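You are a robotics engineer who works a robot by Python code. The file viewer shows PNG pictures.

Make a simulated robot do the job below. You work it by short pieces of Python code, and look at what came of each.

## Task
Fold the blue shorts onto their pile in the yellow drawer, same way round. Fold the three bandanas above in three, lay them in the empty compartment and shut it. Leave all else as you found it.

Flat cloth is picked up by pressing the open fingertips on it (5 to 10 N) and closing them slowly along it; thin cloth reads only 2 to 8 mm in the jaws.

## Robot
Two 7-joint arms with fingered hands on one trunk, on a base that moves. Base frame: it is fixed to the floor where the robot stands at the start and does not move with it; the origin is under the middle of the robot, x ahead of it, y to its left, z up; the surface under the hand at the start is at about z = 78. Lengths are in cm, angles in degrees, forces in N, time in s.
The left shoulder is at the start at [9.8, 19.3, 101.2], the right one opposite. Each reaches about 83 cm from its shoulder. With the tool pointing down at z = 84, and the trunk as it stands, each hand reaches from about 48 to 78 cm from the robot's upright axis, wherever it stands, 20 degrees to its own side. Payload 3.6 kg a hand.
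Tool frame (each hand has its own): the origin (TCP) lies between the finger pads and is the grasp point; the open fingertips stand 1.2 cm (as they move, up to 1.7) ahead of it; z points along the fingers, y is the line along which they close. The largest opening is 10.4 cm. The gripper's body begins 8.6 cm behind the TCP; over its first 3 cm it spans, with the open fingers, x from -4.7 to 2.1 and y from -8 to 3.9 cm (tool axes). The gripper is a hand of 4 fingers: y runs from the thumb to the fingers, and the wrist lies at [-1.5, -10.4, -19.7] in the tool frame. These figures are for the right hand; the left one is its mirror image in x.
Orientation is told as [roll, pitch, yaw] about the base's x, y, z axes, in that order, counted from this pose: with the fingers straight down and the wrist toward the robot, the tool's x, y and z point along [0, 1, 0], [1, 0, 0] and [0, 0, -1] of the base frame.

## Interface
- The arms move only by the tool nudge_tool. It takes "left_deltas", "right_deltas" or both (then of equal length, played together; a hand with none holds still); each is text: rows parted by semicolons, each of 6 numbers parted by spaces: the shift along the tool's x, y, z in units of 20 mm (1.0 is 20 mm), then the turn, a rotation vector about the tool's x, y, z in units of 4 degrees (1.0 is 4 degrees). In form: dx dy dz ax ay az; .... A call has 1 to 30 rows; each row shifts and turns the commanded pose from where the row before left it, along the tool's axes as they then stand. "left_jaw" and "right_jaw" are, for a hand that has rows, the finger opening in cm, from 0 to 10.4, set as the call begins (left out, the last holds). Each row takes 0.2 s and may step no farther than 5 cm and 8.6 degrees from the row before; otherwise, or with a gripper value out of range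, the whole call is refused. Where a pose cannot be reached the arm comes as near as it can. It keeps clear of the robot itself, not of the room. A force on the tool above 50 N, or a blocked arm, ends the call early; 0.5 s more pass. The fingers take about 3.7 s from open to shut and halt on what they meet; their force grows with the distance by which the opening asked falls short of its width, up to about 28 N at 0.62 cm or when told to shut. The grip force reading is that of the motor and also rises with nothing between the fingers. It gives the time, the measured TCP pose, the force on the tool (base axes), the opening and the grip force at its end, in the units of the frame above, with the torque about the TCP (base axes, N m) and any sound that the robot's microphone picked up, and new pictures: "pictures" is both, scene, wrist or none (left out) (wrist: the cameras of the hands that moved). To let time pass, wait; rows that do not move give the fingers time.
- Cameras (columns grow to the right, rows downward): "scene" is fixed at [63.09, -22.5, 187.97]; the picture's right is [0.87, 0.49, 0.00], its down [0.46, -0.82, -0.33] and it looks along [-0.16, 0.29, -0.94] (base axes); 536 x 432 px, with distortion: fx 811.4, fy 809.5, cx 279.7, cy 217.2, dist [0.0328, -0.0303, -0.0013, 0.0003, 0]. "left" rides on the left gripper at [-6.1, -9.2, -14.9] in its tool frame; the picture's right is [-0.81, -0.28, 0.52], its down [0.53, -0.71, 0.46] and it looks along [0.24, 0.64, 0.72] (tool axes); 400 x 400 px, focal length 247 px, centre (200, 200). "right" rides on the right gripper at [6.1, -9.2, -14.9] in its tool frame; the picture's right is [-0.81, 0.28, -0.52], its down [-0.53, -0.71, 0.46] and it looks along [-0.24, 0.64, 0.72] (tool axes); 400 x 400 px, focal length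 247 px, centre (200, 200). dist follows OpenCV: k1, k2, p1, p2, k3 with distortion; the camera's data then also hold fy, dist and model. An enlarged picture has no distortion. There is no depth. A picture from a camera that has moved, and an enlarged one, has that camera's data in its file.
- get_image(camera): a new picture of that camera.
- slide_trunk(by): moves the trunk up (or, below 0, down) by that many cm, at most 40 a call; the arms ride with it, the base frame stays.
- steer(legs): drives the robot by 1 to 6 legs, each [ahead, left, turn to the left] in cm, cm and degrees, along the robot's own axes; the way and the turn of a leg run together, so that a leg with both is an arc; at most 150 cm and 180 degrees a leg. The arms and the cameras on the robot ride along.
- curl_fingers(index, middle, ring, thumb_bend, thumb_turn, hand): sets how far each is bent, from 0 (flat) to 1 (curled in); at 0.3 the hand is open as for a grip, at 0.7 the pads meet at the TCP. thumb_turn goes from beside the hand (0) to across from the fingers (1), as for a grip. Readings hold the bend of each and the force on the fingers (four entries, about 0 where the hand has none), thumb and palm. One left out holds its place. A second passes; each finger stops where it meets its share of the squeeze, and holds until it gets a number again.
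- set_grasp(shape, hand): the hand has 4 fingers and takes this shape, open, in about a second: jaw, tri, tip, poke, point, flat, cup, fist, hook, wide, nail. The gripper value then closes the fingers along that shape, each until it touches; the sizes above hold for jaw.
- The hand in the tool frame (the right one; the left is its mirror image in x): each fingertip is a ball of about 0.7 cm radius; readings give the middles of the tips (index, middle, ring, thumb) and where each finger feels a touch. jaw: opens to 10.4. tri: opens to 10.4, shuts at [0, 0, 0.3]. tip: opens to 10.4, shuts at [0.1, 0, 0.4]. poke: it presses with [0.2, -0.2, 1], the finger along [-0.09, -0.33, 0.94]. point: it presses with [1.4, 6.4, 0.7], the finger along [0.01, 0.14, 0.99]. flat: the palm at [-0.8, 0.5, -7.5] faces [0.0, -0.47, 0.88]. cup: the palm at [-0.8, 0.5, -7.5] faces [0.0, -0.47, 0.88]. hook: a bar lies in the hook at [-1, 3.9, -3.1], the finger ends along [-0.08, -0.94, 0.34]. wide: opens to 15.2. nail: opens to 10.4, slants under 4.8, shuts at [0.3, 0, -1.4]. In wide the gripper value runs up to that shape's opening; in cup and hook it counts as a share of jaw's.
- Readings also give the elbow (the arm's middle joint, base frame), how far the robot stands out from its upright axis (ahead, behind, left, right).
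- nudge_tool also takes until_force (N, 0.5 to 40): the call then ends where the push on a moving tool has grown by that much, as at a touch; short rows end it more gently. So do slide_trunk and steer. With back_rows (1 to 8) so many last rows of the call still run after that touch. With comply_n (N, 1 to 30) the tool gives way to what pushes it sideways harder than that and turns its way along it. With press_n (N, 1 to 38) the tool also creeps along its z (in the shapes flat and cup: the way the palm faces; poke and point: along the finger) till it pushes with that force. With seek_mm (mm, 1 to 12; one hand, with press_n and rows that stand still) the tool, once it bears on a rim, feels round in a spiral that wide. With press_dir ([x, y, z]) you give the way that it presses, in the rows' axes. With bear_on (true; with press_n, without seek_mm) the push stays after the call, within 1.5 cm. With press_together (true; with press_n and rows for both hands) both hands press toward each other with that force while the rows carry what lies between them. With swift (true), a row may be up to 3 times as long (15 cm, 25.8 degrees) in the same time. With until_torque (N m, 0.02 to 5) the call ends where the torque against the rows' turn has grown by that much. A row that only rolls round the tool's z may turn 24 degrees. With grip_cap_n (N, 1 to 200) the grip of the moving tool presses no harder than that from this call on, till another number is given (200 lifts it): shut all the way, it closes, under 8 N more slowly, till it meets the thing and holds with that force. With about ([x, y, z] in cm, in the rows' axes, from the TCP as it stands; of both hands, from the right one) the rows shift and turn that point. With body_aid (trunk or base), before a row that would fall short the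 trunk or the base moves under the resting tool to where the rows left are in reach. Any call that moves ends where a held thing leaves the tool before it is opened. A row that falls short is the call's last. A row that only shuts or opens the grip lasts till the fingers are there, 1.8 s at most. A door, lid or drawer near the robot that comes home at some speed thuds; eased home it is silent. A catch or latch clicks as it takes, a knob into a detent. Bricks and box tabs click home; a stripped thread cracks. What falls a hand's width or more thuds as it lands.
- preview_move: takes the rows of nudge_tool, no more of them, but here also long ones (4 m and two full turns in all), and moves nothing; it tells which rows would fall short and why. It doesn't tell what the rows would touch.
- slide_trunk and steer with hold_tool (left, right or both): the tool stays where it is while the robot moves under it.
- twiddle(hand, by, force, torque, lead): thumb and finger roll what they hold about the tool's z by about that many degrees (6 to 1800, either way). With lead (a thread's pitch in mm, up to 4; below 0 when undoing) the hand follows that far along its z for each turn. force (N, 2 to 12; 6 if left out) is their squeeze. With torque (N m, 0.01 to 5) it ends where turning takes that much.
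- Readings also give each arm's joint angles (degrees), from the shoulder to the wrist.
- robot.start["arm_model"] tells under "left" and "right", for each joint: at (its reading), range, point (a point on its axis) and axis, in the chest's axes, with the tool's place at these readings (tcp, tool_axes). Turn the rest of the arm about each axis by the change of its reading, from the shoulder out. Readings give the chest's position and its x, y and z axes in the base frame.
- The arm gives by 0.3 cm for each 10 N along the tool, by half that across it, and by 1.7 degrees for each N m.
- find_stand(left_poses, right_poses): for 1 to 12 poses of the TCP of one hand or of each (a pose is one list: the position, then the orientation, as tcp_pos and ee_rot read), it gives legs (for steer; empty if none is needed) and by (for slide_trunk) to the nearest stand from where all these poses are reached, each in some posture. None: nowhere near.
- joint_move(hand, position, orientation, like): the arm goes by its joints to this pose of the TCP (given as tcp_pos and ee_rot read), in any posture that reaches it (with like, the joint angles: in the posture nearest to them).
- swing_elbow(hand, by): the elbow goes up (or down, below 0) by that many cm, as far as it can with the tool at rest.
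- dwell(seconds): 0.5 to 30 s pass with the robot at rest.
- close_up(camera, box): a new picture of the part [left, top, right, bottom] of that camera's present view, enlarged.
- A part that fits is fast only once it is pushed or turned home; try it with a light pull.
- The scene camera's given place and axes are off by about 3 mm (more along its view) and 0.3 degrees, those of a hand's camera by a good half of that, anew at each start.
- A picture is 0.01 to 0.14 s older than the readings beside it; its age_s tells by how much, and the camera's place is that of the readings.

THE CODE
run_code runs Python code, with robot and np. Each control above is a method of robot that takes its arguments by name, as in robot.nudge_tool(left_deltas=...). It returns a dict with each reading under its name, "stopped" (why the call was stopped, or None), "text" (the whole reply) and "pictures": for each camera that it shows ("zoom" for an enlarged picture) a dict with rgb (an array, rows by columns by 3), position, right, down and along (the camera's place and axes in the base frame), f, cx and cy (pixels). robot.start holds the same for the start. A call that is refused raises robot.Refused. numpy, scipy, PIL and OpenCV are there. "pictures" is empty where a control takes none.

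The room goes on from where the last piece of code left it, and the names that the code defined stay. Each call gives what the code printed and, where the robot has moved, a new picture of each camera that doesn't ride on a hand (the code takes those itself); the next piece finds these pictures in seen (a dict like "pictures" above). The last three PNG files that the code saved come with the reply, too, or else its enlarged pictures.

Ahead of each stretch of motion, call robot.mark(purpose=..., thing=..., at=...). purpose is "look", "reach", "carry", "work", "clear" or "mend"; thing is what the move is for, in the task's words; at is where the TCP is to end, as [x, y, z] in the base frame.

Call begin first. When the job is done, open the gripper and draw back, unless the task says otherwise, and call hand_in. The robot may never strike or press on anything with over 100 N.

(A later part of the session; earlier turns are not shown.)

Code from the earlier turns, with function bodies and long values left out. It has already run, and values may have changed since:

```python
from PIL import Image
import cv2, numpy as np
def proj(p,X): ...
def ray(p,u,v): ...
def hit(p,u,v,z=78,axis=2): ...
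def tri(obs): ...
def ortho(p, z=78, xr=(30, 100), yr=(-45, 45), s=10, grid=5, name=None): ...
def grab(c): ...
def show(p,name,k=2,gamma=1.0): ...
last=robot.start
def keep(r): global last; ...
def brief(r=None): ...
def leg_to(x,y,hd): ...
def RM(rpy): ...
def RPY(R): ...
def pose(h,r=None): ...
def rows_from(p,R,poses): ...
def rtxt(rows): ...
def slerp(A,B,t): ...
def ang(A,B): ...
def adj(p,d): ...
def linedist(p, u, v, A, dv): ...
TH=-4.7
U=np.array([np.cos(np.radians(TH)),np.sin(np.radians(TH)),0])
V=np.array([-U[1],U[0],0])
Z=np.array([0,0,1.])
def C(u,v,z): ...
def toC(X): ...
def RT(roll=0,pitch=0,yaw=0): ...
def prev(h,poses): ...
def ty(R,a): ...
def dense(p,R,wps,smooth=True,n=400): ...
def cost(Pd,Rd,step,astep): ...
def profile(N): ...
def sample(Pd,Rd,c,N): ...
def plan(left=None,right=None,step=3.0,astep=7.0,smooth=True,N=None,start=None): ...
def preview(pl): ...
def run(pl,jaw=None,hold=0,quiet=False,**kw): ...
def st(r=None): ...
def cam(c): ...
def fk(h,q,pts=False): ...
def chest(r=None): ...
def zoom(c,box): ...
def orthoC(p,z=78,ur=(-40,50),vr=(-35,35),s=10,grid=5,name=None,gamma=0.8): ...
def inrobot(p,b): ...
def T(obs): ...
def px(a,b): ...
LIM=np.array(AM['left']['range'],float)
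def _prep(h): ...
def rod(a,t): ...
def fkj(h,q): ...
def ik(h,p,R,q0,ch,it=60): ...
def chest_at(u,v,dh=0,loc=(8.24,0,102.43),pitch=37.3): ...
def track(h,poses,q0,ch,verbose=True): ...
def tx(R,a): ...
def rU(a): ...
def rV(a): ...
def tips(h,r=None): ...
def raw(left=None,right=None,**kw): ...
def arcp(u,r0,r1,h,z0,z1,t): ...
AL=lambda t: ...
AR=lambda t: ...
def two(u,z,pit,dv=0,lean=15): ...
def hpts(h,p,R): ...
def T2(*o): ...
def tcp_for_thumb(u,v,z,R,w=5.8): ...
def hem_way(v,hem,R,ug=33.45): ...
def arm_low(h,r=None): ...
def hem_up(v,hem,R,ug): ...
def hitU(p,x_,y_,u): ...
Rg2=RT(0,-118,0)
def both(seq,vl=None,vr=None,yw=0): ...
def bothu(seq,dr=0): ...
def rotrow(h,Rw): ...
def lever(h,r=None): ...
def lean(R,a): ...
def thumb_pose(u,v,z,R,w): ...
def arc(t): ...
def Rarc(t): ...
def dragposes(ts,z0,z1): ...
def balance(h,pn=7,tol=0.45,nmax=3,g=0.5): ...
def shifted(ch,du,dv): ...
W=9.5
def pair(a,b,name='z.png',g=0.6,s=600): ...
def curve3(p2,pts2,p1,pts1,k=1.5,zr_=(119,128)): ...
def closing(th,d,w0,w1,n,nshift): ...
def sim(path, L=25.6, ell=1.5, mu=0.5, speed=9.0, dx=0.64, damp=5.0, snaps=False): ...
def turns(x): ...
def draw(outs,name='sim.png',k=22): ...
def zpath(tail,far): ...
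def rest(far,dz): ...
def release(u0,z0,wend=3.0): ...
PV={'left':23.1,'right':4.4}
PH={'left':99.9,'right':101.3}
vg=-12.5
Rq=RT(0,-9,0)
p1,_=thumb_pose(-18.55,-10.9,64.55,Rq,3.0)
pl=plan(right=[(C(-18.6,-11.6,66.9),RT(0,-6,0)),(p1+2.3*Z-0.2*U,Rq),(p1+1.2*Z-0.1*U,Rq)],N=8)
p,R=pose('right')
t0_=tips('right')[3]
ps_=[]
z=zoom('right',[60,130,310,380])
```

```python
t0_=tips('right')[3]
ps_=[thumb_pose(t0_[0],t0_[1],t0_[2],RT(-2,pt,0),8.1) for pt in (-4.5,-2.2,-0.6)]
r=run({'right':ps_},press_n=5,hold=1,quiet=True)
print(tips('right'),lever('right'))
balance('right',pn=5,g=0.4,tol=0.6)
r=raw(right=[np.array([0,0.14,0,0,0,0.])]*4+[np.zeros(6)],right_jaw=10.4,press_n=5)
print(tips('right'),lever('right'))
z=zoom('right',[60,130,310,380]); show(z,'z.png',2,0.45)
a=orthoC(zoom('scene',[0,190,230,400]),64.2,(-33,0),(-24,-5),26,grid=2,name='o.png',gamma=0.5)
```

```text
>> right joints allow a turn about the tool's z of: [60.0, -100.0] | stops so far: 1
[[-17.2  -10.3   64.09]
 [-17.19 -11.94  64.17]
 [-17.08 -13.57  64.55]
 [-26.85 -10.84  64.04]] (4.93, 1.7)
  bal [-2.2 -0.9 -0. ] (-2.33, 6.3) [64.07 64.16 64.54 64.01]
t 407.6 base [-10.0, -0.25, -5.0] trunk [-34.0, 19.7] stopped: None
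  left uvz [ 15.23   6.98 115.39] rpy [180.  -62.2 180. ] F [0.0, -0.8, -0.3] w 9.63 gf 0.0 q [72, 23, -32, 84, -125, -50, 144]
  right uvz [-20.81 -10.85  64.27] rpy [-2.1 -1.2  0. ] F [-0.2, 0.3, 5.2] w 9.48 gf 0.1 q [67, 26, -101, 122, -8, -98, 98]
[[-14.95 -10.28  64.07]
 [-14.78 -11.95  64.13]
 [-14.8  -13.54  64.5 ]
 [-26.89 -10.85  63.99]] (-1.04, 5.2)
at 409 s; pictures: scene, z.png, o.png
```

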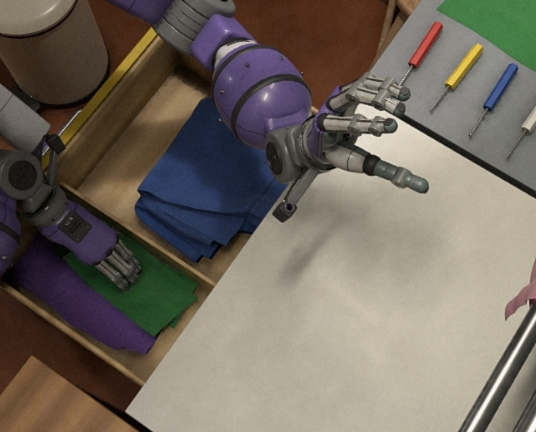

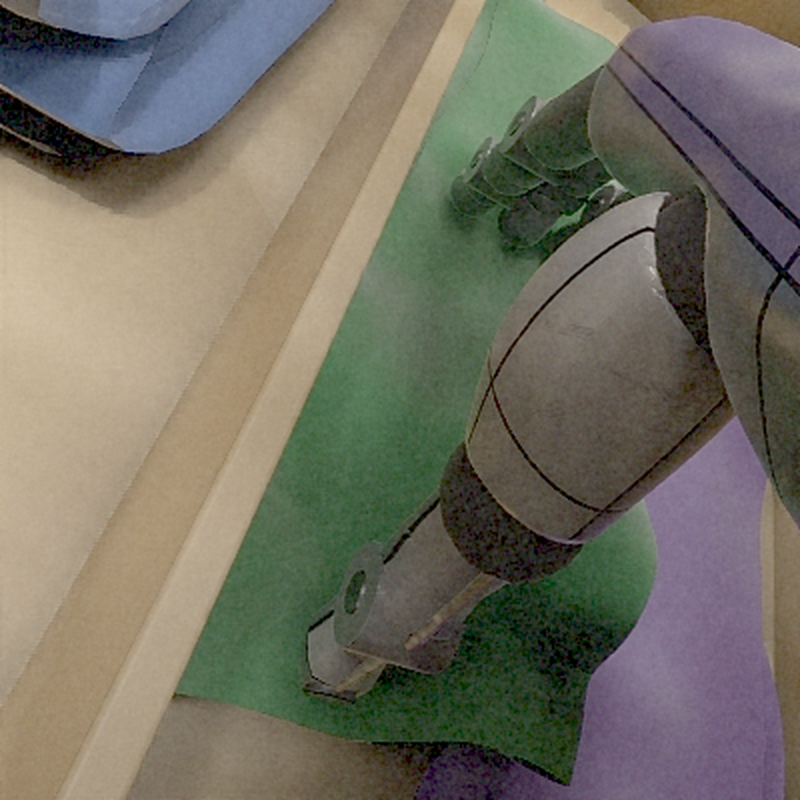

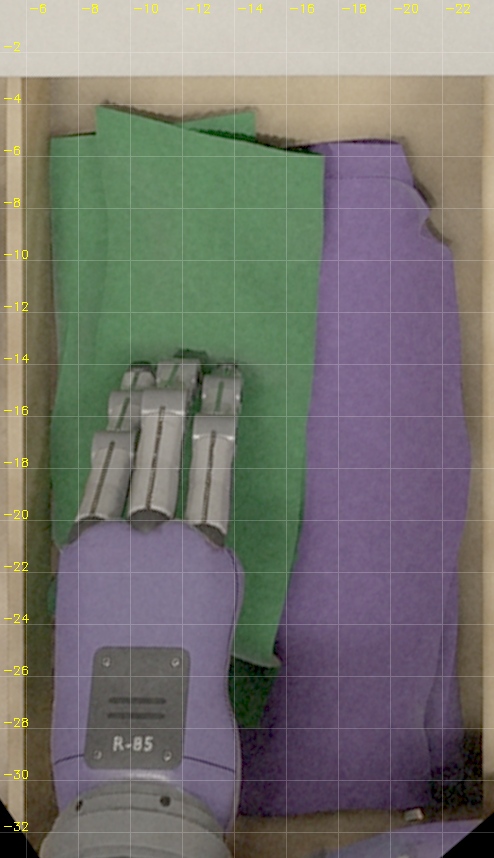

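```python
p,R=pose('right')
robot.mark(purpose='clear',thing='green bandana',at=C(-19,-13.5,72).tolist())
r=run(plan(right=[(p+1.8*Z+0.1*U,R),(C(-20.3,-13.5,71),RT(0,-2,0))],N=6))
z=zoom('right',[50,130,310,390]); show(z,'z.png',2,0.45)
a=orthoC(cam('right'),64.0,(-33,0),(-24,-5),26,grid=2,name='o2.png',gamma=0.45)
a=orthoC(zoom('scene',[0,190,230,400]),64.2,(-33,0),(-24,-5),26,grid=2,name='o.png',gamma=0.5)
```

```text
t 410.4 base [-10.0, -0.25, -5.0] trunk [-34.0, 19.6] stopped: None
  left uvz [ 15.24   6.98 115.39] rpy [179.9 -62.2 180. ] F [0.0, -0.9, -0.1] w 9.63 gf 0.1 q [72, 23, -32, 84, -126, -50, 144]
  right uvz [-20.32 -13.5   70.88] rpy [ 0.1 -2.2  0. ] F [-0.5, 0.4, 0.0] w 10.14 gf 0.0 q [70, 33, -97, 136, -5, -104, 95]
  >> right joints allow a turn about the tool's z of: [50.0, -100.0] | stops so far: 1
at 410 s; pictures: scene, z.png, o2.png, o.png
```

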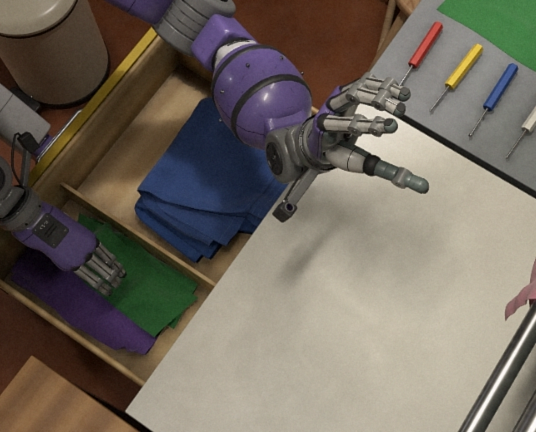

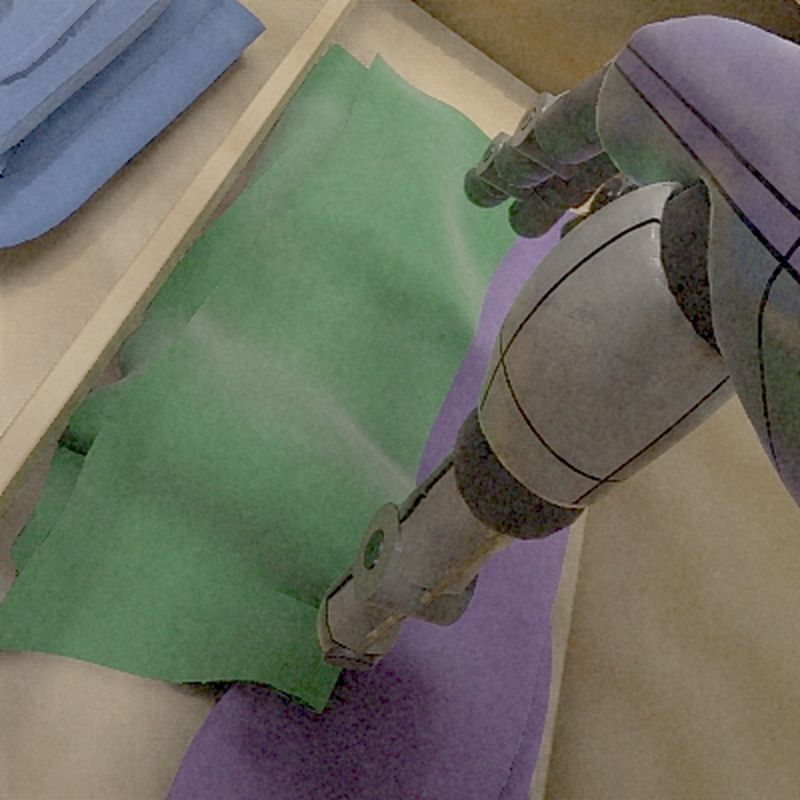

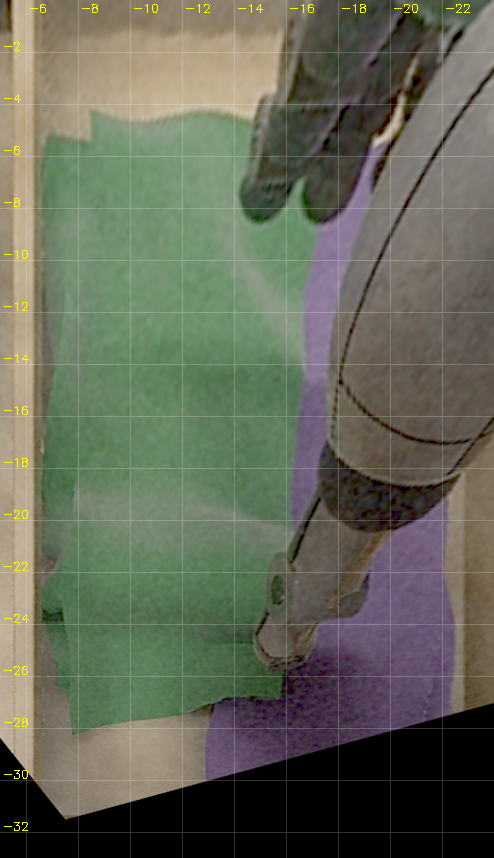

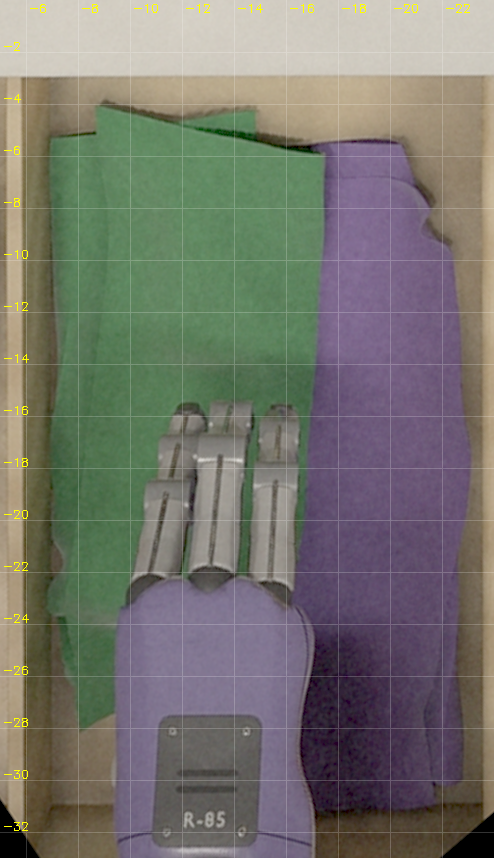

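```python
robot.mark(purpose='work',thing='green bandana: pull the last hump flat',at=C(-23.3,-10.7,65.3).tolist())
Rq=RT(0,-11,0)
p1,_=thumb_pose(-25.35,-10.7,64.5,Rq,8.6)
r=run(plan(right=[(p1+2.2*Z,Rq),(p1,Rq)],N=7),jaw={'right':8.6},quiet=True)
r=raw(right=[np.zeros(6)]*5,press_n=4)
t0_=tips('right')[3];print(tips('right'),lever('right'))
ps_=[thumb_pose(t0_[0]-2.9*f,t0_[1],t0_[2],RT(0,-11+2.5*f,0),min(10.0,8.6+0.56*k)) for k,f in enumerate((0.15,0.35,0.55,0.75,0.9,1.0),1)]
print(hpts('right',*ps_[-1])[:2])
r=run({'right':ps_},jaw={'right':10.0},press_n=4,hold=1)
print(tips('right'),lever('right'))
p,R=pose('right')
robot.mark(purpose='clear',thing='green bandana',at=C(-20.3,-13.5,71).tolist())
r=run(plan(right=[(p+1.8*Z+0.2*U,R),(C(-21.3,-13.5,71),RT(0,-2,0))],N=6))
z=zoom('right',[50,130,310,390]); show(z,'z.png',2,0.45)
a=orthoC(cam('right'),64.0,(-33,0),(-24,-5),26,grid=2,gamma=0.45)
b=orthoC(zoom('scene',[0,190,230,400]),64.2,(-33,0),(-24,-5),26,grid=2,gamma=0.5);Image.fromarray(np.hstack([a,b])).save('o.png')
```

```text
>> right joints allow a turn about the tool's z of: [70.0, -110.0] | stops so far: 1
t 413.6 base [-10.0, -0.25, -5.0] trunk [-34.0, 19.6] stopped: None
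  left uvz [ 15.23   6.99 115.38] rpy [180.  -62.2 180. ] F [0.0, -0.8, -0.1] w 9.63 gf 0.0 q [72, 23, -32, 84, -126, -50, 144]
  right uvz [-20.42 -10.69  65.34] rpy [ -0.1 -10.5  -0.1] F [0.2, 0.4, 5.1] w 8.78 gf 0.0 q [65, 26, -105, 122, -21, -100, 101]
[[-15.41 -10.08  65.89]
 [-15.41 -11.79  65.85]
 [-15.4  -13.4   66.27]
 [-25.42 -10.83  64.06]] (-4.85, 5.1)
[[-31.9 -15.5  72.5]
 [-31.9  -8.7  72.5]]
t 415.2 base [-10.0, -0.25, -5.0] trunk [-34.0, 19.6] stopped: None
  left uvz [ 15.26   6.97 115.37] rpy [180.  -62.2 180. ] F [0.0, -0.8, -0.3] w 9.63 gf 0.0 q [72, 23, -32, 84, -126, -50, 144]
  right uvz [-22.54 -10.86  65.  ] rpy [ 0.1 -7.8  0.3] F [3.3, -0.4, 5.1] w 9.17 gf 0.1 q [63, 27, -105, 124, -20, -101, 100]
  >> right joints allow a turn about the tool's z of: [70.0, -110.0] | stops so far: 1
[[-16.87 -10.23  65.37]
 [-16.89 -11.98  65.4 ]
 [-16.84 -13.54  65.8 ]
 [-27.93 -10.76  64.  ]] (-13.02, 5.1)
t 416.9 base [-10.0, -0.25, -5.0] trunk [-34.0, 19.6] stopped: None
  left uvz [ 15.25   6.98 115.37] rpy [180.  -62.2 180. ] F [-0.1, -0.7, -0.1] w 9.63 gf 0.0 q [72, 23, -32, 84, -126, -50, 144]
  right uvz [-21.49 -13.51  70.87] rpy [-0.1 -3.  -0.2] F [-0.2, 0.1, -0.3] w 9.59 gf 0.1 q [68, 32, -98, 137, -9, -106, 94]
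  >> right joints allow a turn about the tool's z of: [10.0, -110.0] | stops so far: 1
at 417 s; pictures: scene, z.png, o.png
```

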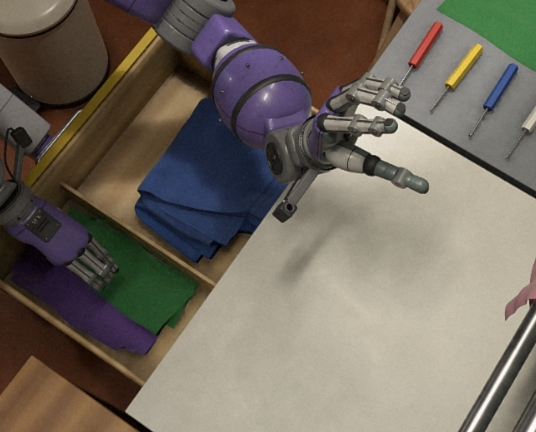

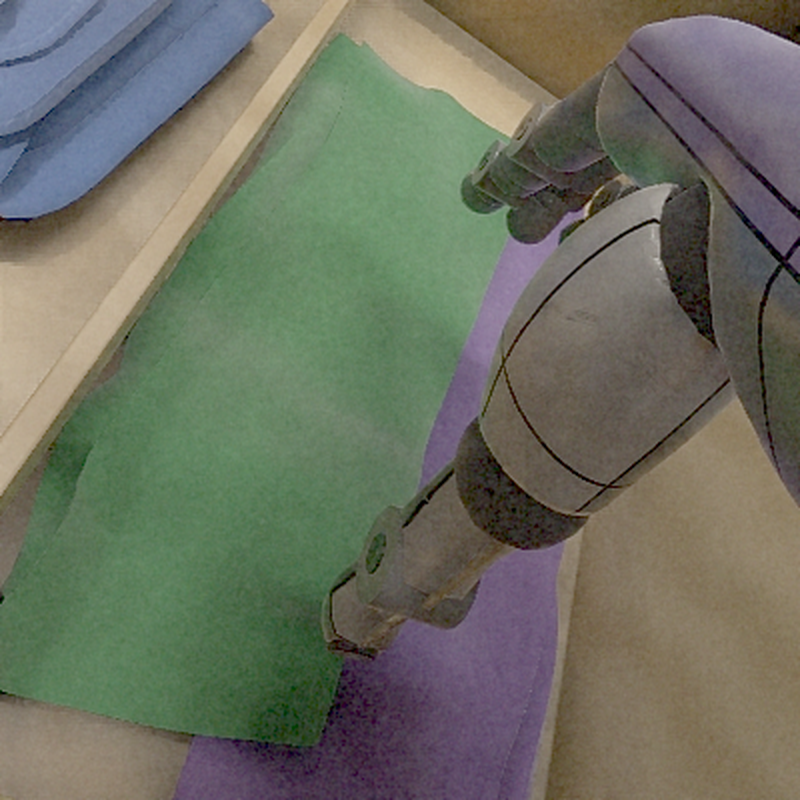

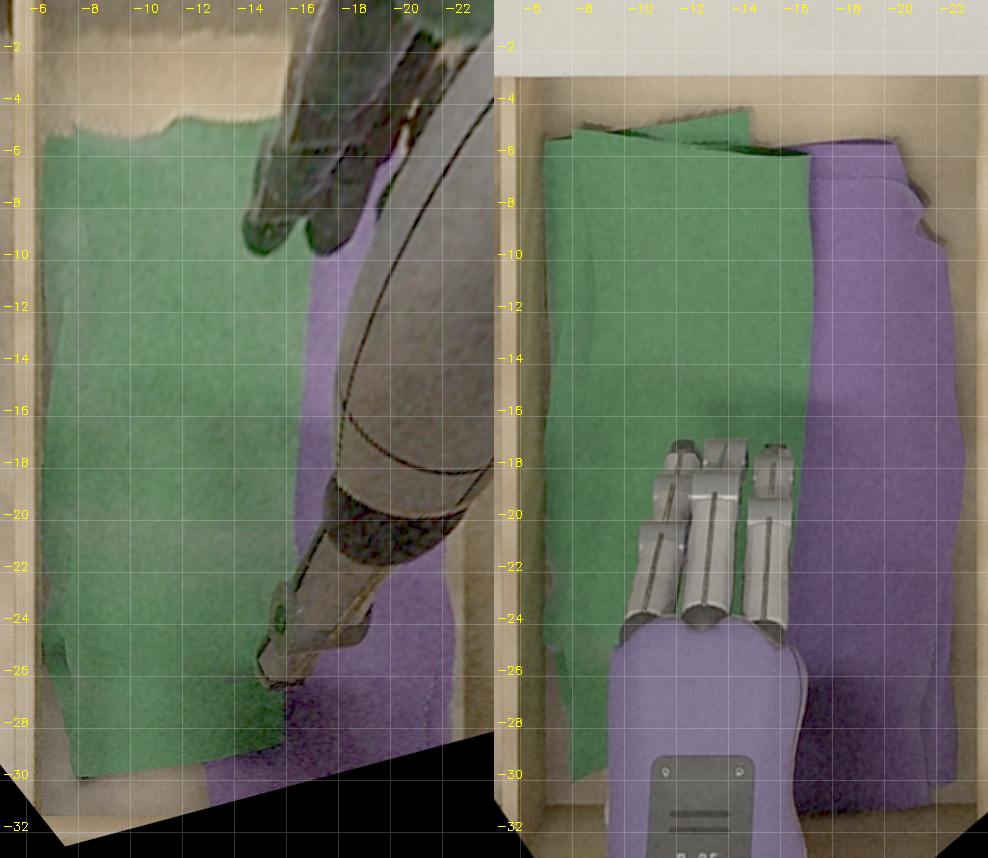

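```python
print('now',arm_low('left'),toC(np.array(last['left_elbow'])))
for trunk_z,pit,loc in ((102.43,37.3,8.24),(107.2,34.7,7.4)):
  for S0 in ((-41.5,6.5),(-39.5,6.5)):
    ch0=chest_at(S0[0],S0[1],loc=(loc,0,trunk_z),pitch=pit);print('trunk',trunk_z,S0)
    for h in PV:
        g=[(tcp_for_thumb(u,PV[h],PH[h]+dz,Rg2,W),Rg2) for u,dz in ((28,-1.4),(33.8,-1.4))]
        track(h,g,[112,26,-77,81,-79,-70,121],ch0)
print(LIM)
```

```text
now (array([-22.9,  20.3,  90.1]), array([ 2.7,  8.5, 96.9])) [-22.82910414  20.28763673  90.1       ]
trunk 102.43 (-41.5, 6.5)
   left [ 25.  23. 103.] q [101, 40, -81, 88, -91, -82, 132] err 0.0 0.0 elb [-8. 44. 90.] wr [13. 25. 85.]
   left [ 31.  23. 103.] q [105, 32, -82, 69, -92, -80, 142] err 0.0 0.0 elb [-6. 40. 91.] wr [18. 25. 85.]
   right [ 25.   4. 105.] q [104, 20, -83, 81, -90, -82, 119] err 0.0 0.0 elb [ -4. -21.  89.] wr [13.  3. 86.]
   right [ 31.   4. 105.] q [107, 12, -83, 61, -90, -81, 131] err 0.0 0.0 elb [ -2. -17.  91.] wr [18.  3. 86.]
trunk 102.43 (-39.5, 6.5)
   left [ 25.  23. 103.] q [100, 43, -81, 94, -91, -83, 129] err 0.0 0.0 elb [-7. 45. 90.] wr [13. 25. 85.]
   left [ 31.  23. 103.] q [103, 35, -81, 76, -91, -81, 139] err 0.0 0.0 elb [-5. 41. 91.] wr [18. 25. 85.]
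   right [ 25.   4. 105.] q [103, 22, -83, 87, -90, -83, 115] err 0.0 0.0 elb [ -2. -22.  89.] wr [13.  3. 86.]
   right [ 31.   4. 105.] q [106, 16, -83, 69, -90, -81, 126] err 0.0 0.0 elb [ -1. -18.  90.] wr [18.  3. 86.]
trunk 107.2 (-41.5, 6.5)
   left [ 25.  23. 103.] q [96, 37, -84, 80, -94, -87, 137] err 0.0 0.0 elb [-9. 42. 93.] wr [13. 25. 85.]
   left [ 31.  23. 103.] q [99, 27, -84, 59, -93, -85, 148] err 0.0 0.0 elb [-6. 37. 94.] wr [18. 25. 85.]
   right [ 25.   4. 105.] q [98, 17, -85, 73, -93, -86, 124] err 0.0 0.0 elb [ -5. -19.  93.] wr [13.  3. 86.]
   right [ 31.   4. 105.] q [101, 8, -85, 50, -92, -85, 138] err 0.0 0.0 elb [ -4. -14.  94.] wr [18.  3. 86.]
trunk 107.2 (-39.5, 6.5)
   left [ 25.  23. 103.] q [94, 39, -83, 85, -95, -87, 134] err 0.0 0.0 elb [-8. 43. 93.] wr [13. 25. 85.]
   left [ 31.  23. 103.] q [98, 31, -83, 67, -94, -86, 144] err 0.0 0.0 elb [-5. 39. 94.] wr [18. 25. 85.]
   right [ 25.   4. 105.] q [97, 20, -86, 79, -93, -87, 120] err 0.0 0.0 elb [ -3. -20.  92.] wr [13.  3. 86.]
   right [ 31.   4. 105.] q [100, 12, -85, 59, -92, -85, 133] err 0.0 0.0 elb [ -2. -16.  93.] wr [18.  3. 86.]
[[ -66.  170.]
 [ -23.  147.]
 [-147.  147.]
 [   2.  144.]
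 [-164.  164.]
 [-115.  115.]
 [-172.  172.]]
at 417 s; pictures: none, as the robot has not moved
```

```python
cp,cR=chest();bx=toC(np.r_[last['robot x, y, heading'][:2],0]);print(bx)
for S0 in ((-42,8),(-41,8),(-42,10)):
  for pit in (-118,-114):
    R_=RT(0,pit,0);ch0=shifted(chest(),S0[0]-bx[0],S0[1]-bx[1]);print(S0,pit)
    for h in PV:
        g=[(tcp_for_thumb(33.8,PV[h],PH[h]-1.4,R_,W),R_)]
        track(h,g,[107,12,-83,61,-90,-81,131],ch0)
```

```text
[-51.76644844  -9.7343986    0.        ]
(-42, 8) -118
   left [ 31.  23. 103.] q [94, 16, -85, 39, -95, -90, 157] err 0.0 0.0 elb [-7. 33. 97.] wr [18. 25. 85.]
   right [ 31.   4. 105.] q [96, 0, -86, 28, -94, -89, 152] err 0.0 0.0 elb [-6. -8. 97.] wr [18.  3. 86.]
(-42, 8) -114
   left [ 31.  23. 104.] q [95, 20, -87, 48, -91, -86, 152] err 0.0 0.0 elb [-7. 35. 97.] wr [18. 25. 86.]
   right [ 31.   4. 105.] q [96, 5, -87, 40, -90, -85, 145] err 0.0 0.0 elb [ -6. -11.  97.] wr [18.  3. 87.]
(-41, 8) -118
   left [ 31.  23. 103.] q [93, 19, -85, 45, -95, -90, 154] err 0.0 0.0 elb [-6. 35. 97.] wr [18. 25. 85.]
   right [ 31.   4. 105.] q [95, 4, -86, 37, -94, -89, 147] err 0.0 0.0 elb [ -5. -10.  97.] wr [18.  3. 86.]
(-41, 8) -114
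   left [ 31.  23. 104.] q [94, 23, -87, 53, -91, -86, 150] err 0.0 0.0 elb [-6. 37. 97.] wr [18. 25. 86.]
   right [ 31.   4. 105.] q [96, 8, -87, 46, -90, -86, 141] err 0.0 0.0 elb [ -5. -13.  97.] wr [18.  3. 87.]
(-42, 10) -118
   left [ 31.  23. 103.] q [94, 14, -86, 38, -95, -90, 156] err 0.0 0.0 elb [-6. 34. 97.] wr [18. 25. 85.]
   right [ 31.   4. 105.] q [96, 4, -86, 33, -94, -89, 151] err 0.0 0.0 elb [-6. -9. 97.] wr [18.  3. 86.]
(-42, 10) -114
   left [ 31.  23. 104.] q [95, 18, -87, 47, -91, -86, 151] err 0.0 0.0 elb [-7. 36. 97.] wr [18. 25. 86.]
   right [ 31.   4. 105.] q [96, 9, -87, 44, -90, -85, 145] err 0.0 0.0 elb [ -6. -11.  97.] wr [18.  3. 87.]
at 417 s; pictures: none, as the robot has not moved
```

```python
Rg3=RT(0,-116,0)
S2=(-41.5-bx[0],8-bx[1])
pre={h:(tcp_for_thumb(28,PV[h],PH[h]-1.5,Rg3,W)-S2[0]*U-S2[1]*V,Rg3) for h in PV}
q,ep,ea,P=ik('left',*pre['left'],[97,34,-85,72,-92,-86,140],chest());print(q.round(),ep,toC(P[3]).round(),toC(P[5]).round())
pl=plan(right=[(C(-13,-14,80.5),RT(0,-10,0)),(C(2,-14,91),RT(0,-35,0)),(C(11,-13.6,101),RT(0,-78,0)),pre['right']],step=4.2,astep=7.5)
print(len(pl['right']),preview(pl))
o=track('right',pl['right'][::3]+pl['right'][-1:],last['right_joint angles'],chest())
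```

```text
[ 90.  31. -85.  71. -95. -89. 140.] 2.886238236725078e-14 [-20.  23.  96.] [ 2.  7. 85.]
21 every row is in reach
   right [-21. -14.  72.] q [66, 33, -93, 138, -10, -106, 90] err 0.0 0.0 elb [-28. -44.  88.] wr [-32. -15.  91.]
   right [-13. -14.  80.] q [77, 33, -83, 142, 2, -109, 84] err 0.0 0.0 elb [-24. -44.  91.] wr [-27. -15.  98.]
   right [ -3. -14.  87.] q [85, 34, -78, 136, -3, -101, 80] err 0.0 0.0 elb [-21. -44.  95.] wr [-21. -16. 100.]
   right [  4. -14.  93.] q [89, 33, -78, 127, -17, -90, 80] err 0.0 0.0 elb [-20. -44.  96.] wr [-17. -15. 100.]
   right [  9. -14.  99.] q [90, 32, -81, 118, -39, -82, 87] err 0.0 0.0 elb [-20. -43.  97.] wr [-13. -15.  97.]
   right [ 12. -14. 102.] q [90, 29, -84, 102, -64, -78, 103] err 0.0 0.0 elb [-19. -42.  96.] wr [ -8. -15.  93.]
   right [ 14. -13. 104.] q [92, 21, -86, 79, -86, -84, 122] err 0.0 0.0 elb [-18. -38.  96.] wr [ -1. -15.  88.]
   right [ 15. -13. 105.] q [92, 16, -85, 66, -95, -88, 130] err 0.0 0.0 elb [-17. -35.  95.] wr [  2. -15.  87.]
at 417 s; pictures: scene
```

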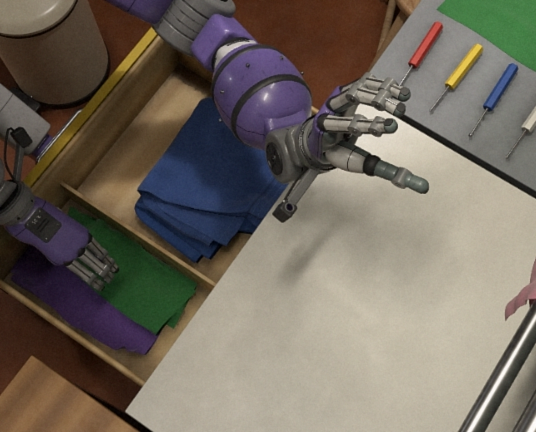

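```python
q0=np.array(last['left_joint angles']);cp,cR=chest();lows=[]
for f in np.linspace(0,1,7):
    pp,RR,P,A=fkj('left',q0+(q-q0)*f);lows.append([toC(cp+cR@pp).round().tolist(),toC(cp+cR@P[3])[2].round(),toC(cp+cR@P[5])[2].round()])
print(lows)
robot.mark(purpose='reach',thing='pink bandana',at=tcp_for_thumb(33.6,PV['right'],PH['right']+2.4,Rg3,W).tolist())
if min(l[2] for l in lows)>=84:
    r=keep(robot.joint_move(hand='left',position=pre['left'][0].tolist(),orientation=RPY(pre['left'][1]).tolist(),like=q.tolist()));st()
    print(arm_low('left'))
    print(preview(pl))
    r=run(pl,jaw={'right':W})
    print(arm_low('left'),arm_low('right'))
    a=orthoC(zoom('scene',[0,190,230,400]),64.2,(-33,0),(-24,-5),26,grid=2,name='o.png',gamma=0.5)
```

```text
[[[15.0, 7.0, 115.0], np.float64(90.0), np.float64(97.0)], [[15.0, 5.0, 114.0], np.float64(91.0), np.float64(95.0)], [[15.0, 3.0, 112.0], np.float64(92.0), np.float64(94.0)], [[15.0, 2.0, 110.0], np.float64(93.0), np.float64(92.0)], [[15.0, 3.0, 108.0], np.float64(94.0), np.float64(89.0)], [[15.0, 4.0, 105.0], np.float64(95.0), np.float64(87.0)], [[15.0, 5.0, 103.0], np.float64(96.0), np.float64(85.0)]]
t 419.1 base [-10.0, -0.25, -5.0] trunk [-34.0, 19.6] stopped: None
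  left uvz [ 15.09   5.39 103.29] rpy [-180.   -64.  -179.8] F [-0.1, -0.8, -0.1] w 9.63 gf 0.0 q [95, 31, -93, 71, -89, -94, 140]
  right uvz [-21.5  -13.49  70.85] rpy [-0.1 -3.1 -0.2] F [-0.1, 0.4, 0.1] w 9.59 gf 0.0 q [68, 32, -98, 137, -9, -106, 94]
(array([-18.6,  23. ,  97.7]), array([ 1.9,  6.8, 85.3]))
every row is in reach
t 423.9 base [-10.0, -0.25, -5.0] trunk [-34.0, 19.6] stopped: None
  left uvz [ 15.08   5.39 103.27] rpy [-180.   -64.  -179.9] F [0.1, -0.7, -0.2] w 9.63 gf 0.0 q [95, 31, -93, 71, -89, -94, 140]
  right uvz [ 15.08 -13.33 104.71] rpy [-179.4  -64.   179.6] F [0.4, 0.2, -0.1] w 9.63 gf 0.1 q [96, 16, -94, 66, -88, -93, 130]
  >> right joints allow a turn about the tool's z of: [60.0, -270.0] | stops so far: 1
(array([-18.6,  23. ,  97.7]), array([ 2. ,  6.9, 85.3])) (array([-16.1, -35. ,  97.3]), array([  2. , -15. ,  86.7]))
at 424 s; pictures: scene, o.png
```

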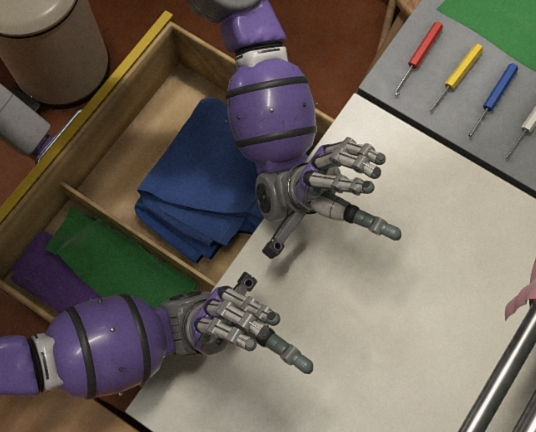

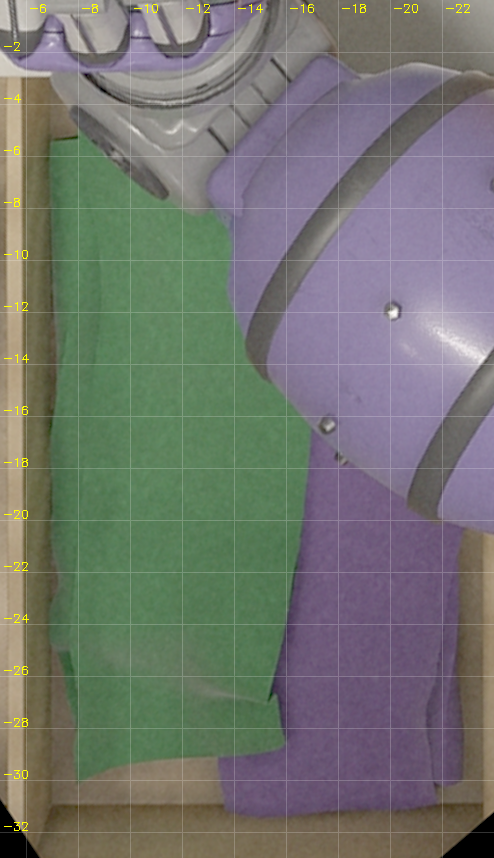

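```python
ps=cam('scene');print([toC(hit(ps,x,y,z_)).round(0).tolist() for x,y,z_ in ((60,103,0),(107,60,0),(43,20,35),(43,20,45))])
b=C(-41.5,8,0)
r=keep(robot.steer(legs=[leg_to(b[0],b[1],TH)]));st()
print(tips('left')[3],tips('right')[3])
A_l=cam('left');A_r=cam('right');pair(A_l,A_r,'z0.png',g=0.7)
zl=zoom('left',[200,280,320,400]); zr=zoom('right',[80,280,200,400]);pair(zl,zr)
zs=zoom('scene',[436,250,536,350]); show(zs,'z2.png',1.5,0.7)
```

```text
[[-77.0, 22.0, 0.0], [-75.0, 39.0, 0.0], [-74.0, 27.0, 35.0], [-68.0, 23.0, 45.0]]
t 426.4 base [1.85, 16.73, -4.7] trunk [-34.1, 19.6] stopped: None
  left uvz [ 25.01  23.74 103.27] rpy [-180.   -64.  -179.5] F [0.0, -0.7, -0.3] w 9.63 gf 0.0 q [95, 31, -93, 71, -89, -94, 140]
  right uvz [ 25.09   5.06 104.67] rpy [-179.5  -64.1  180. ] F [0.5, 0.0, -0.2] w 9.63 gf 0.1 q [96, 16, -94, 66, -88, -92, 130]
[27.72 23.75 98.43] [27.78  5.06 99.72]
at 426 s; pictures: scene, z0.png, z.png, z2.png
```

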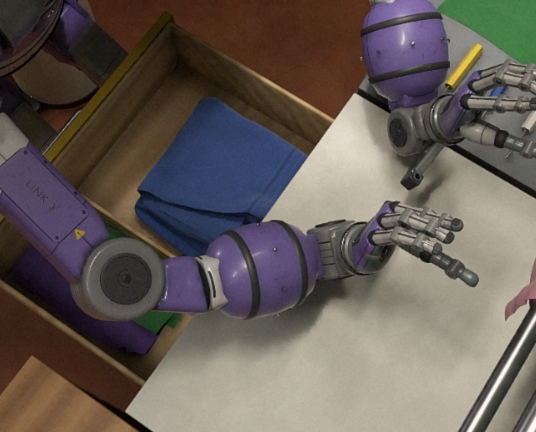

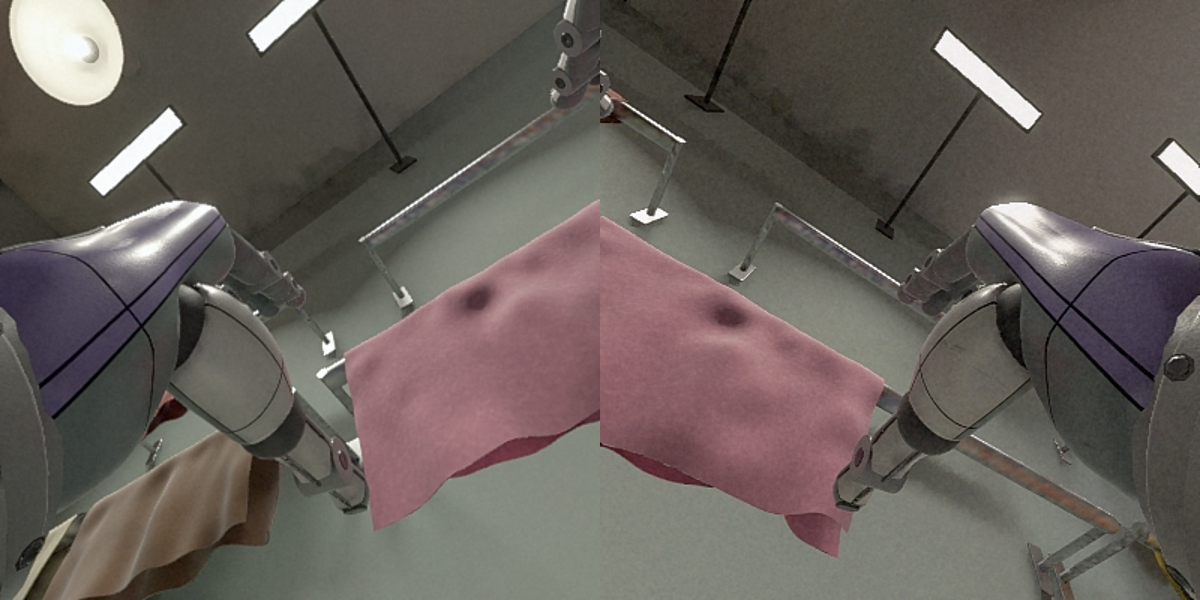

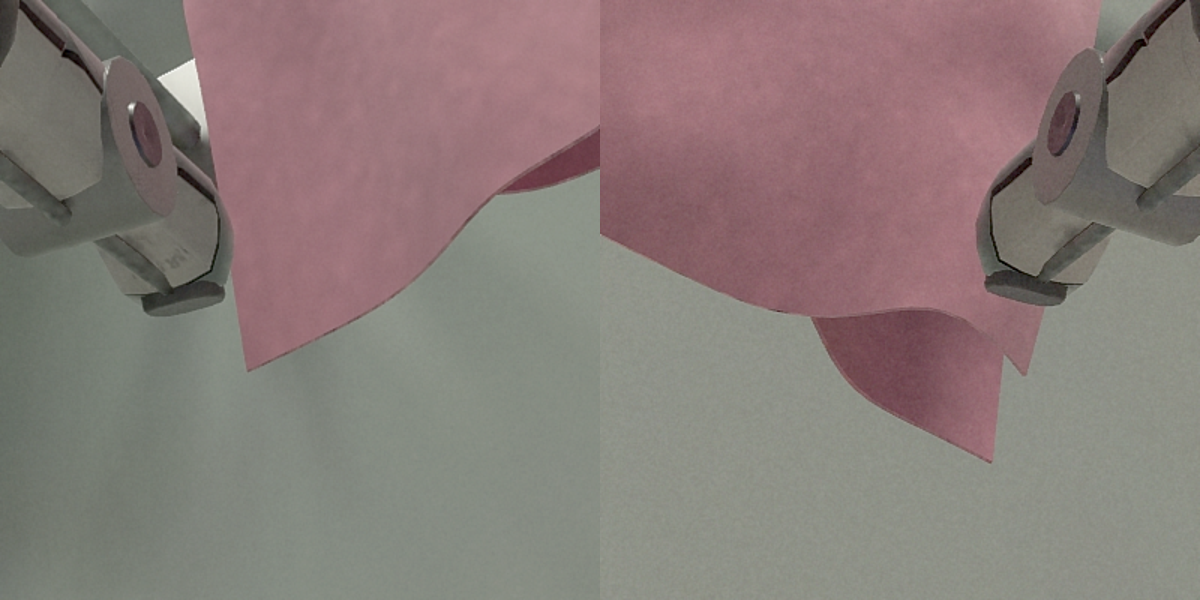

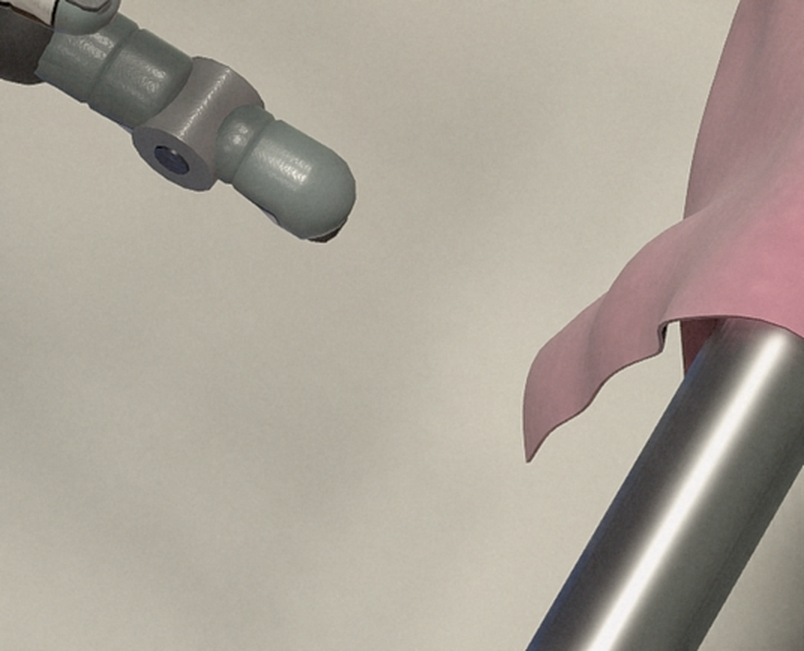

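```python
print('right corner',T([(zs,528/1.5,462/1.5),(zr,427/1.5,375/1.5)]))
print('scene hem',[toC(hit(zs,x/1.5,y/1.5,101.4)).round(1).tolist() for x,y in ((524,410),(537,355),(605,293))])
print('L corner',[hitU(zl,248/1.5,371/1.5,u).tolist() for u in (32,32.7,33.5)])
print('L hem',[hitU(zl,x/1.5,y/1.5,32.7).tolist() for x,y in ((340,327),(410,283),(497,194))])
print('R hem',[hitU(zr,x/1.5,y/1.5,32.4).tolist() for x,y in ((370,325),(320,308),(215,316))])
```

```text
right corner (array([ 33. ,   2.5, 101.6]), [0.02, 0.02])
scene hem [[32.5, 3.2, 101.4], [32.3, 4.2, 101.4], [32.7, 5.8, 101.4]]
L corner [[32.0, 24.9, 99.3], [32.7, 25.2, 99.7], [33.5, 25.6, 100.2]]
L hem [[32.7, 23.7, 99.8], [32.7, 22.4, 99.9], [32.7, 20.8, 100.6]]
R hem [[32.4, 3.9, 101.5], [32.4, 4.7, 101.4], [32.4, 6.2, 100.7]]
at 426 s; pictures: none, as the robot has not moved
```

```python
pl=plan(left=[(tcp_for_thumb(32.6,23.2,98.2,Rg3,W),Rg3)],right=[(tcp_for_thumb(32.6,4.3,99.7,Rg3,W),Rg3)],step=2)
print(preview(pl))
r=run(pl);print(tips('left')[3],tips('right')[3])
zl2=zoom('left',[180,230,320,370]); zr2=zoom('right',[80,230,220,370]);pair(zl2,zr2)
```

```text
every row is in reach
t 427.7 base [1.86, 16.75, -4.7] trunk [-34.1, 19.6] stopped: None
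  left uvz [ 29.87  23.25 103.2 ] rpy [179.9 -63.8 180. ] F [0.0, -0.8, -0.2] w 9.63 gf 0.2 q [96, 21, -92, 50, -89, -91, 151]
  right uvz [ 29.98   4.32 104.63] rpy [ 179.9  -64.  -179.8] F [0.5, 0.2, -0.1] w 9.63 gf 0.1 q [97, 8, -92, 45, -87, -90, 142]
  >> left joints allow a turn about the tool's z of: [330.0, -30.0] | right joints allow a turn about the tool's z of: [40.0, -320.0] | stops so far: 1
[32.59 23.23 98.37] [32.68  4.32 99.68]
at 428 s; pictures: scene, z.png
```

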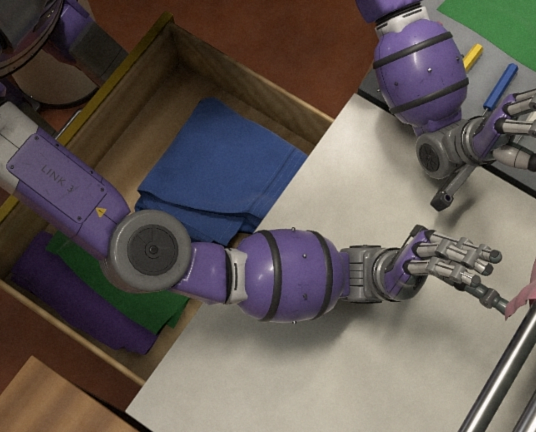

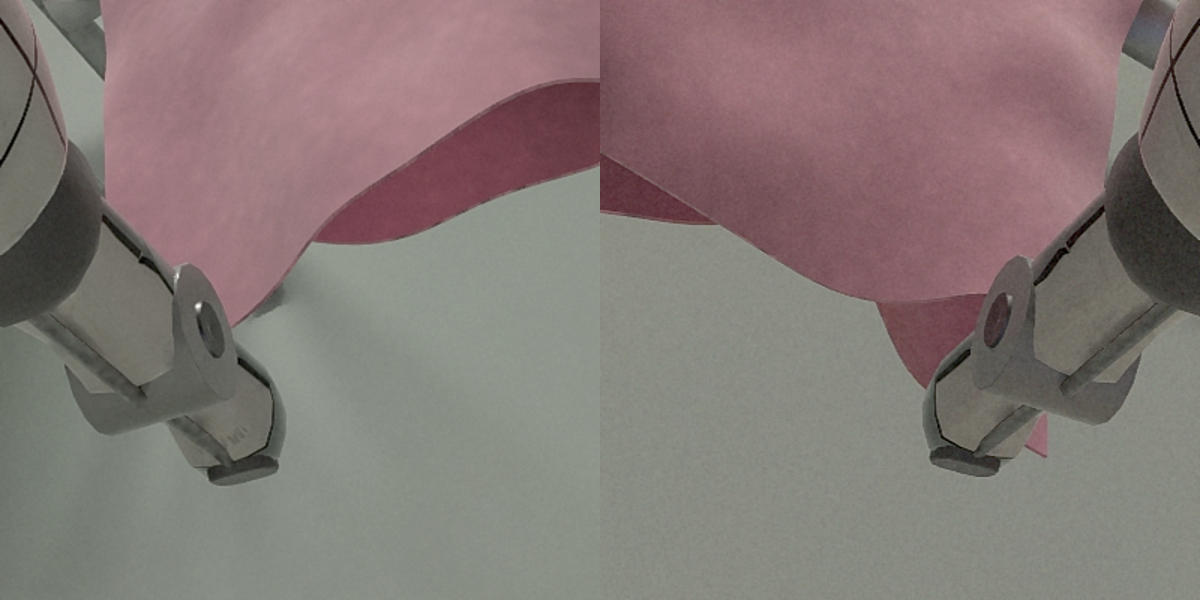

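```python
zr_=(97,106)
print('L front',curve3(zl2,[(235,326),(270,296),(315,240),(380,180)],zl,[(248,371),(300,347),(340,327),(380,305),(410,283),(450,243),(497,194),(550,157),(600,126)],zr_=zr_))
print('L back',curve3(zl2,[(320,241),(370,243),(420,231)],zl,[(497,194),(540,189),(600,169)],zr_=zr_))
print('R front',curve3(zr2,[(382,294),(350,297),(300,302),(250,298),(200,276)],zr,[(0,236),(80,273),(150,303),(215,317),(270,313),(320,308),(370,325),(400,348),(427,375)],zr_=zr_))
print('R back',curve3(zr2,[(447,458),(325,385),(300,350),(280,308)],zr,[(213,318),(230,358),(260,397),(320,428),(392,462)],zr_=zr_))
```

```text
L front [([33.1, 23.1, 100.1], np.float64(0.2)), ([33.0, 22.3, 100.2], np.float64(0.3)), ([32.4, 21.2, 100.2], np.float64(0.1)), ([32.0, 19.8, 100.2], np.float64(0.3))]
L back [([32.7, 21.2, 100.4], np.float64(20.3)), ([35.1, 21.1, 102.3], np.float64(0.0)), ([35.2, 20.2, 102.0], np.float64(0.1))]
R front [([32.4, 4.8, 101.4], np.float64(0.1)), ([32.7, 5.2, 101.3], np.float64(0.1)), ([33.2, 5.8, 101.3], np.float64(0.1)), ([33.8, 6.4, 101.4], np.float64(0.1)), ([33.6, 7.3, 101.3], np.float64(0.3))]
R back [([35.0, 1.9, 101.4], np.float64(0.7)), ([34.5, 4.5, 101.3], np.float64(0.2)), ([34.2, 5.2, 101.4], np.float64(0.1)), ([33.9, 5.8, 101.7], np.float64(2.4))]
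at 428 s; pictures: none, as the robot has not moved
```

```python
Rg2_old=Rg2;Rg2=Rg3
hk={'left':[(34.35,23.1,98.6),(34.4,23.1,100.6),(33.9,23.1,101.7)],'right':[(33.4,4.1,99.9),(33.5,4.1,101.9),(33.2,4.1,103.1)]}
pl=plan(**{h:[(tcp_for_thumb(*x,Rg3,W),Rg3) for x in hk[h]] for h in hk},N=8)
t=preview(pl);print(t)
if 'every row' in t:
    r=run(pl);print(tips('left')[3],tips('right')[3])
    a=zoom('left',[160,210,320,370]); b=zoom('right',[80,210,240,370]); pair(a,b,'z0.png')
    th0={h:np.array(hk[h][-1]) for h in hk};dth={'left':np.array([-1.7,0,-0.1]),'right':np.array([-1.6,0,-0.1])}
    r=run({h:closing(th0[h],dth[h],9.5,3.3,11,6) for h in th0},jaw={'left':3.3,'right':3.3})
    print(tips('left')[3],tips('right')[3])
    a=zoom('left',[140,180,320,360]); b=zoom('right',[80,180,260,360]); pair(a,b)
```

```text
every row is in reach
t 429.7 base [1.86, 16.75, -4.7] trunk [-34.1, 19.6] stopped: None
  left uvz [ 31.28  23.08 106.58] rpy [-179.5  -64.3  179.5] F [0.1, -0.8, -0.1] w 9.63 gf 0.0 q [99, 22, -90, 52, -88, -87, 150]
  right uvz [ 30.52   4.04 108.03] rpy [ 179.8  -64.1 -179.8] F [0.3, 0.2, -0.4] w 9.63 gf 0.1 q [100, 11, -91, 51, -86, -87, 139]
  >> left joints allow a turn about the tool's z of: [330.0, -40.0] | right joints allow a turn about the tool's z of: [50.0, -320.0] | stops so far: 1
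[ 33.97  23.05 101.72] [ 33.21   4.04 103.08]
t 432.8 base [1.86, 16.75, -4.7] trunk [-34.1, 19.6] stopped: None
  left uvz [ 30.88  23.01 103.71] rpy [ 179.9  -63.8 -179.9] F [-0.1, -0.6, 0.1] w 1.99 gf 0.9 q [96, 19, -91, 46, -89, -90, 153]
  right uvz [ 30.24   4.15 105.17] rpy [ 179.8  -64.1 -179.8] F [0.2, 0.2, -0.1] w 3.35 gf 0.0 q [98, 8, -91, 46, -88, -89, 142]
  >> left joints allow a turn about the tool's z of: [330.0, -30.0] | right joints allow a turn about the tool's z of: [40.0, -320.0] | stops so far: 1
[ 31.81  22.96 102.32] [ 31.61   4.17 103.12]
at 433 s; pictures: scene, z0.png, z.png
```

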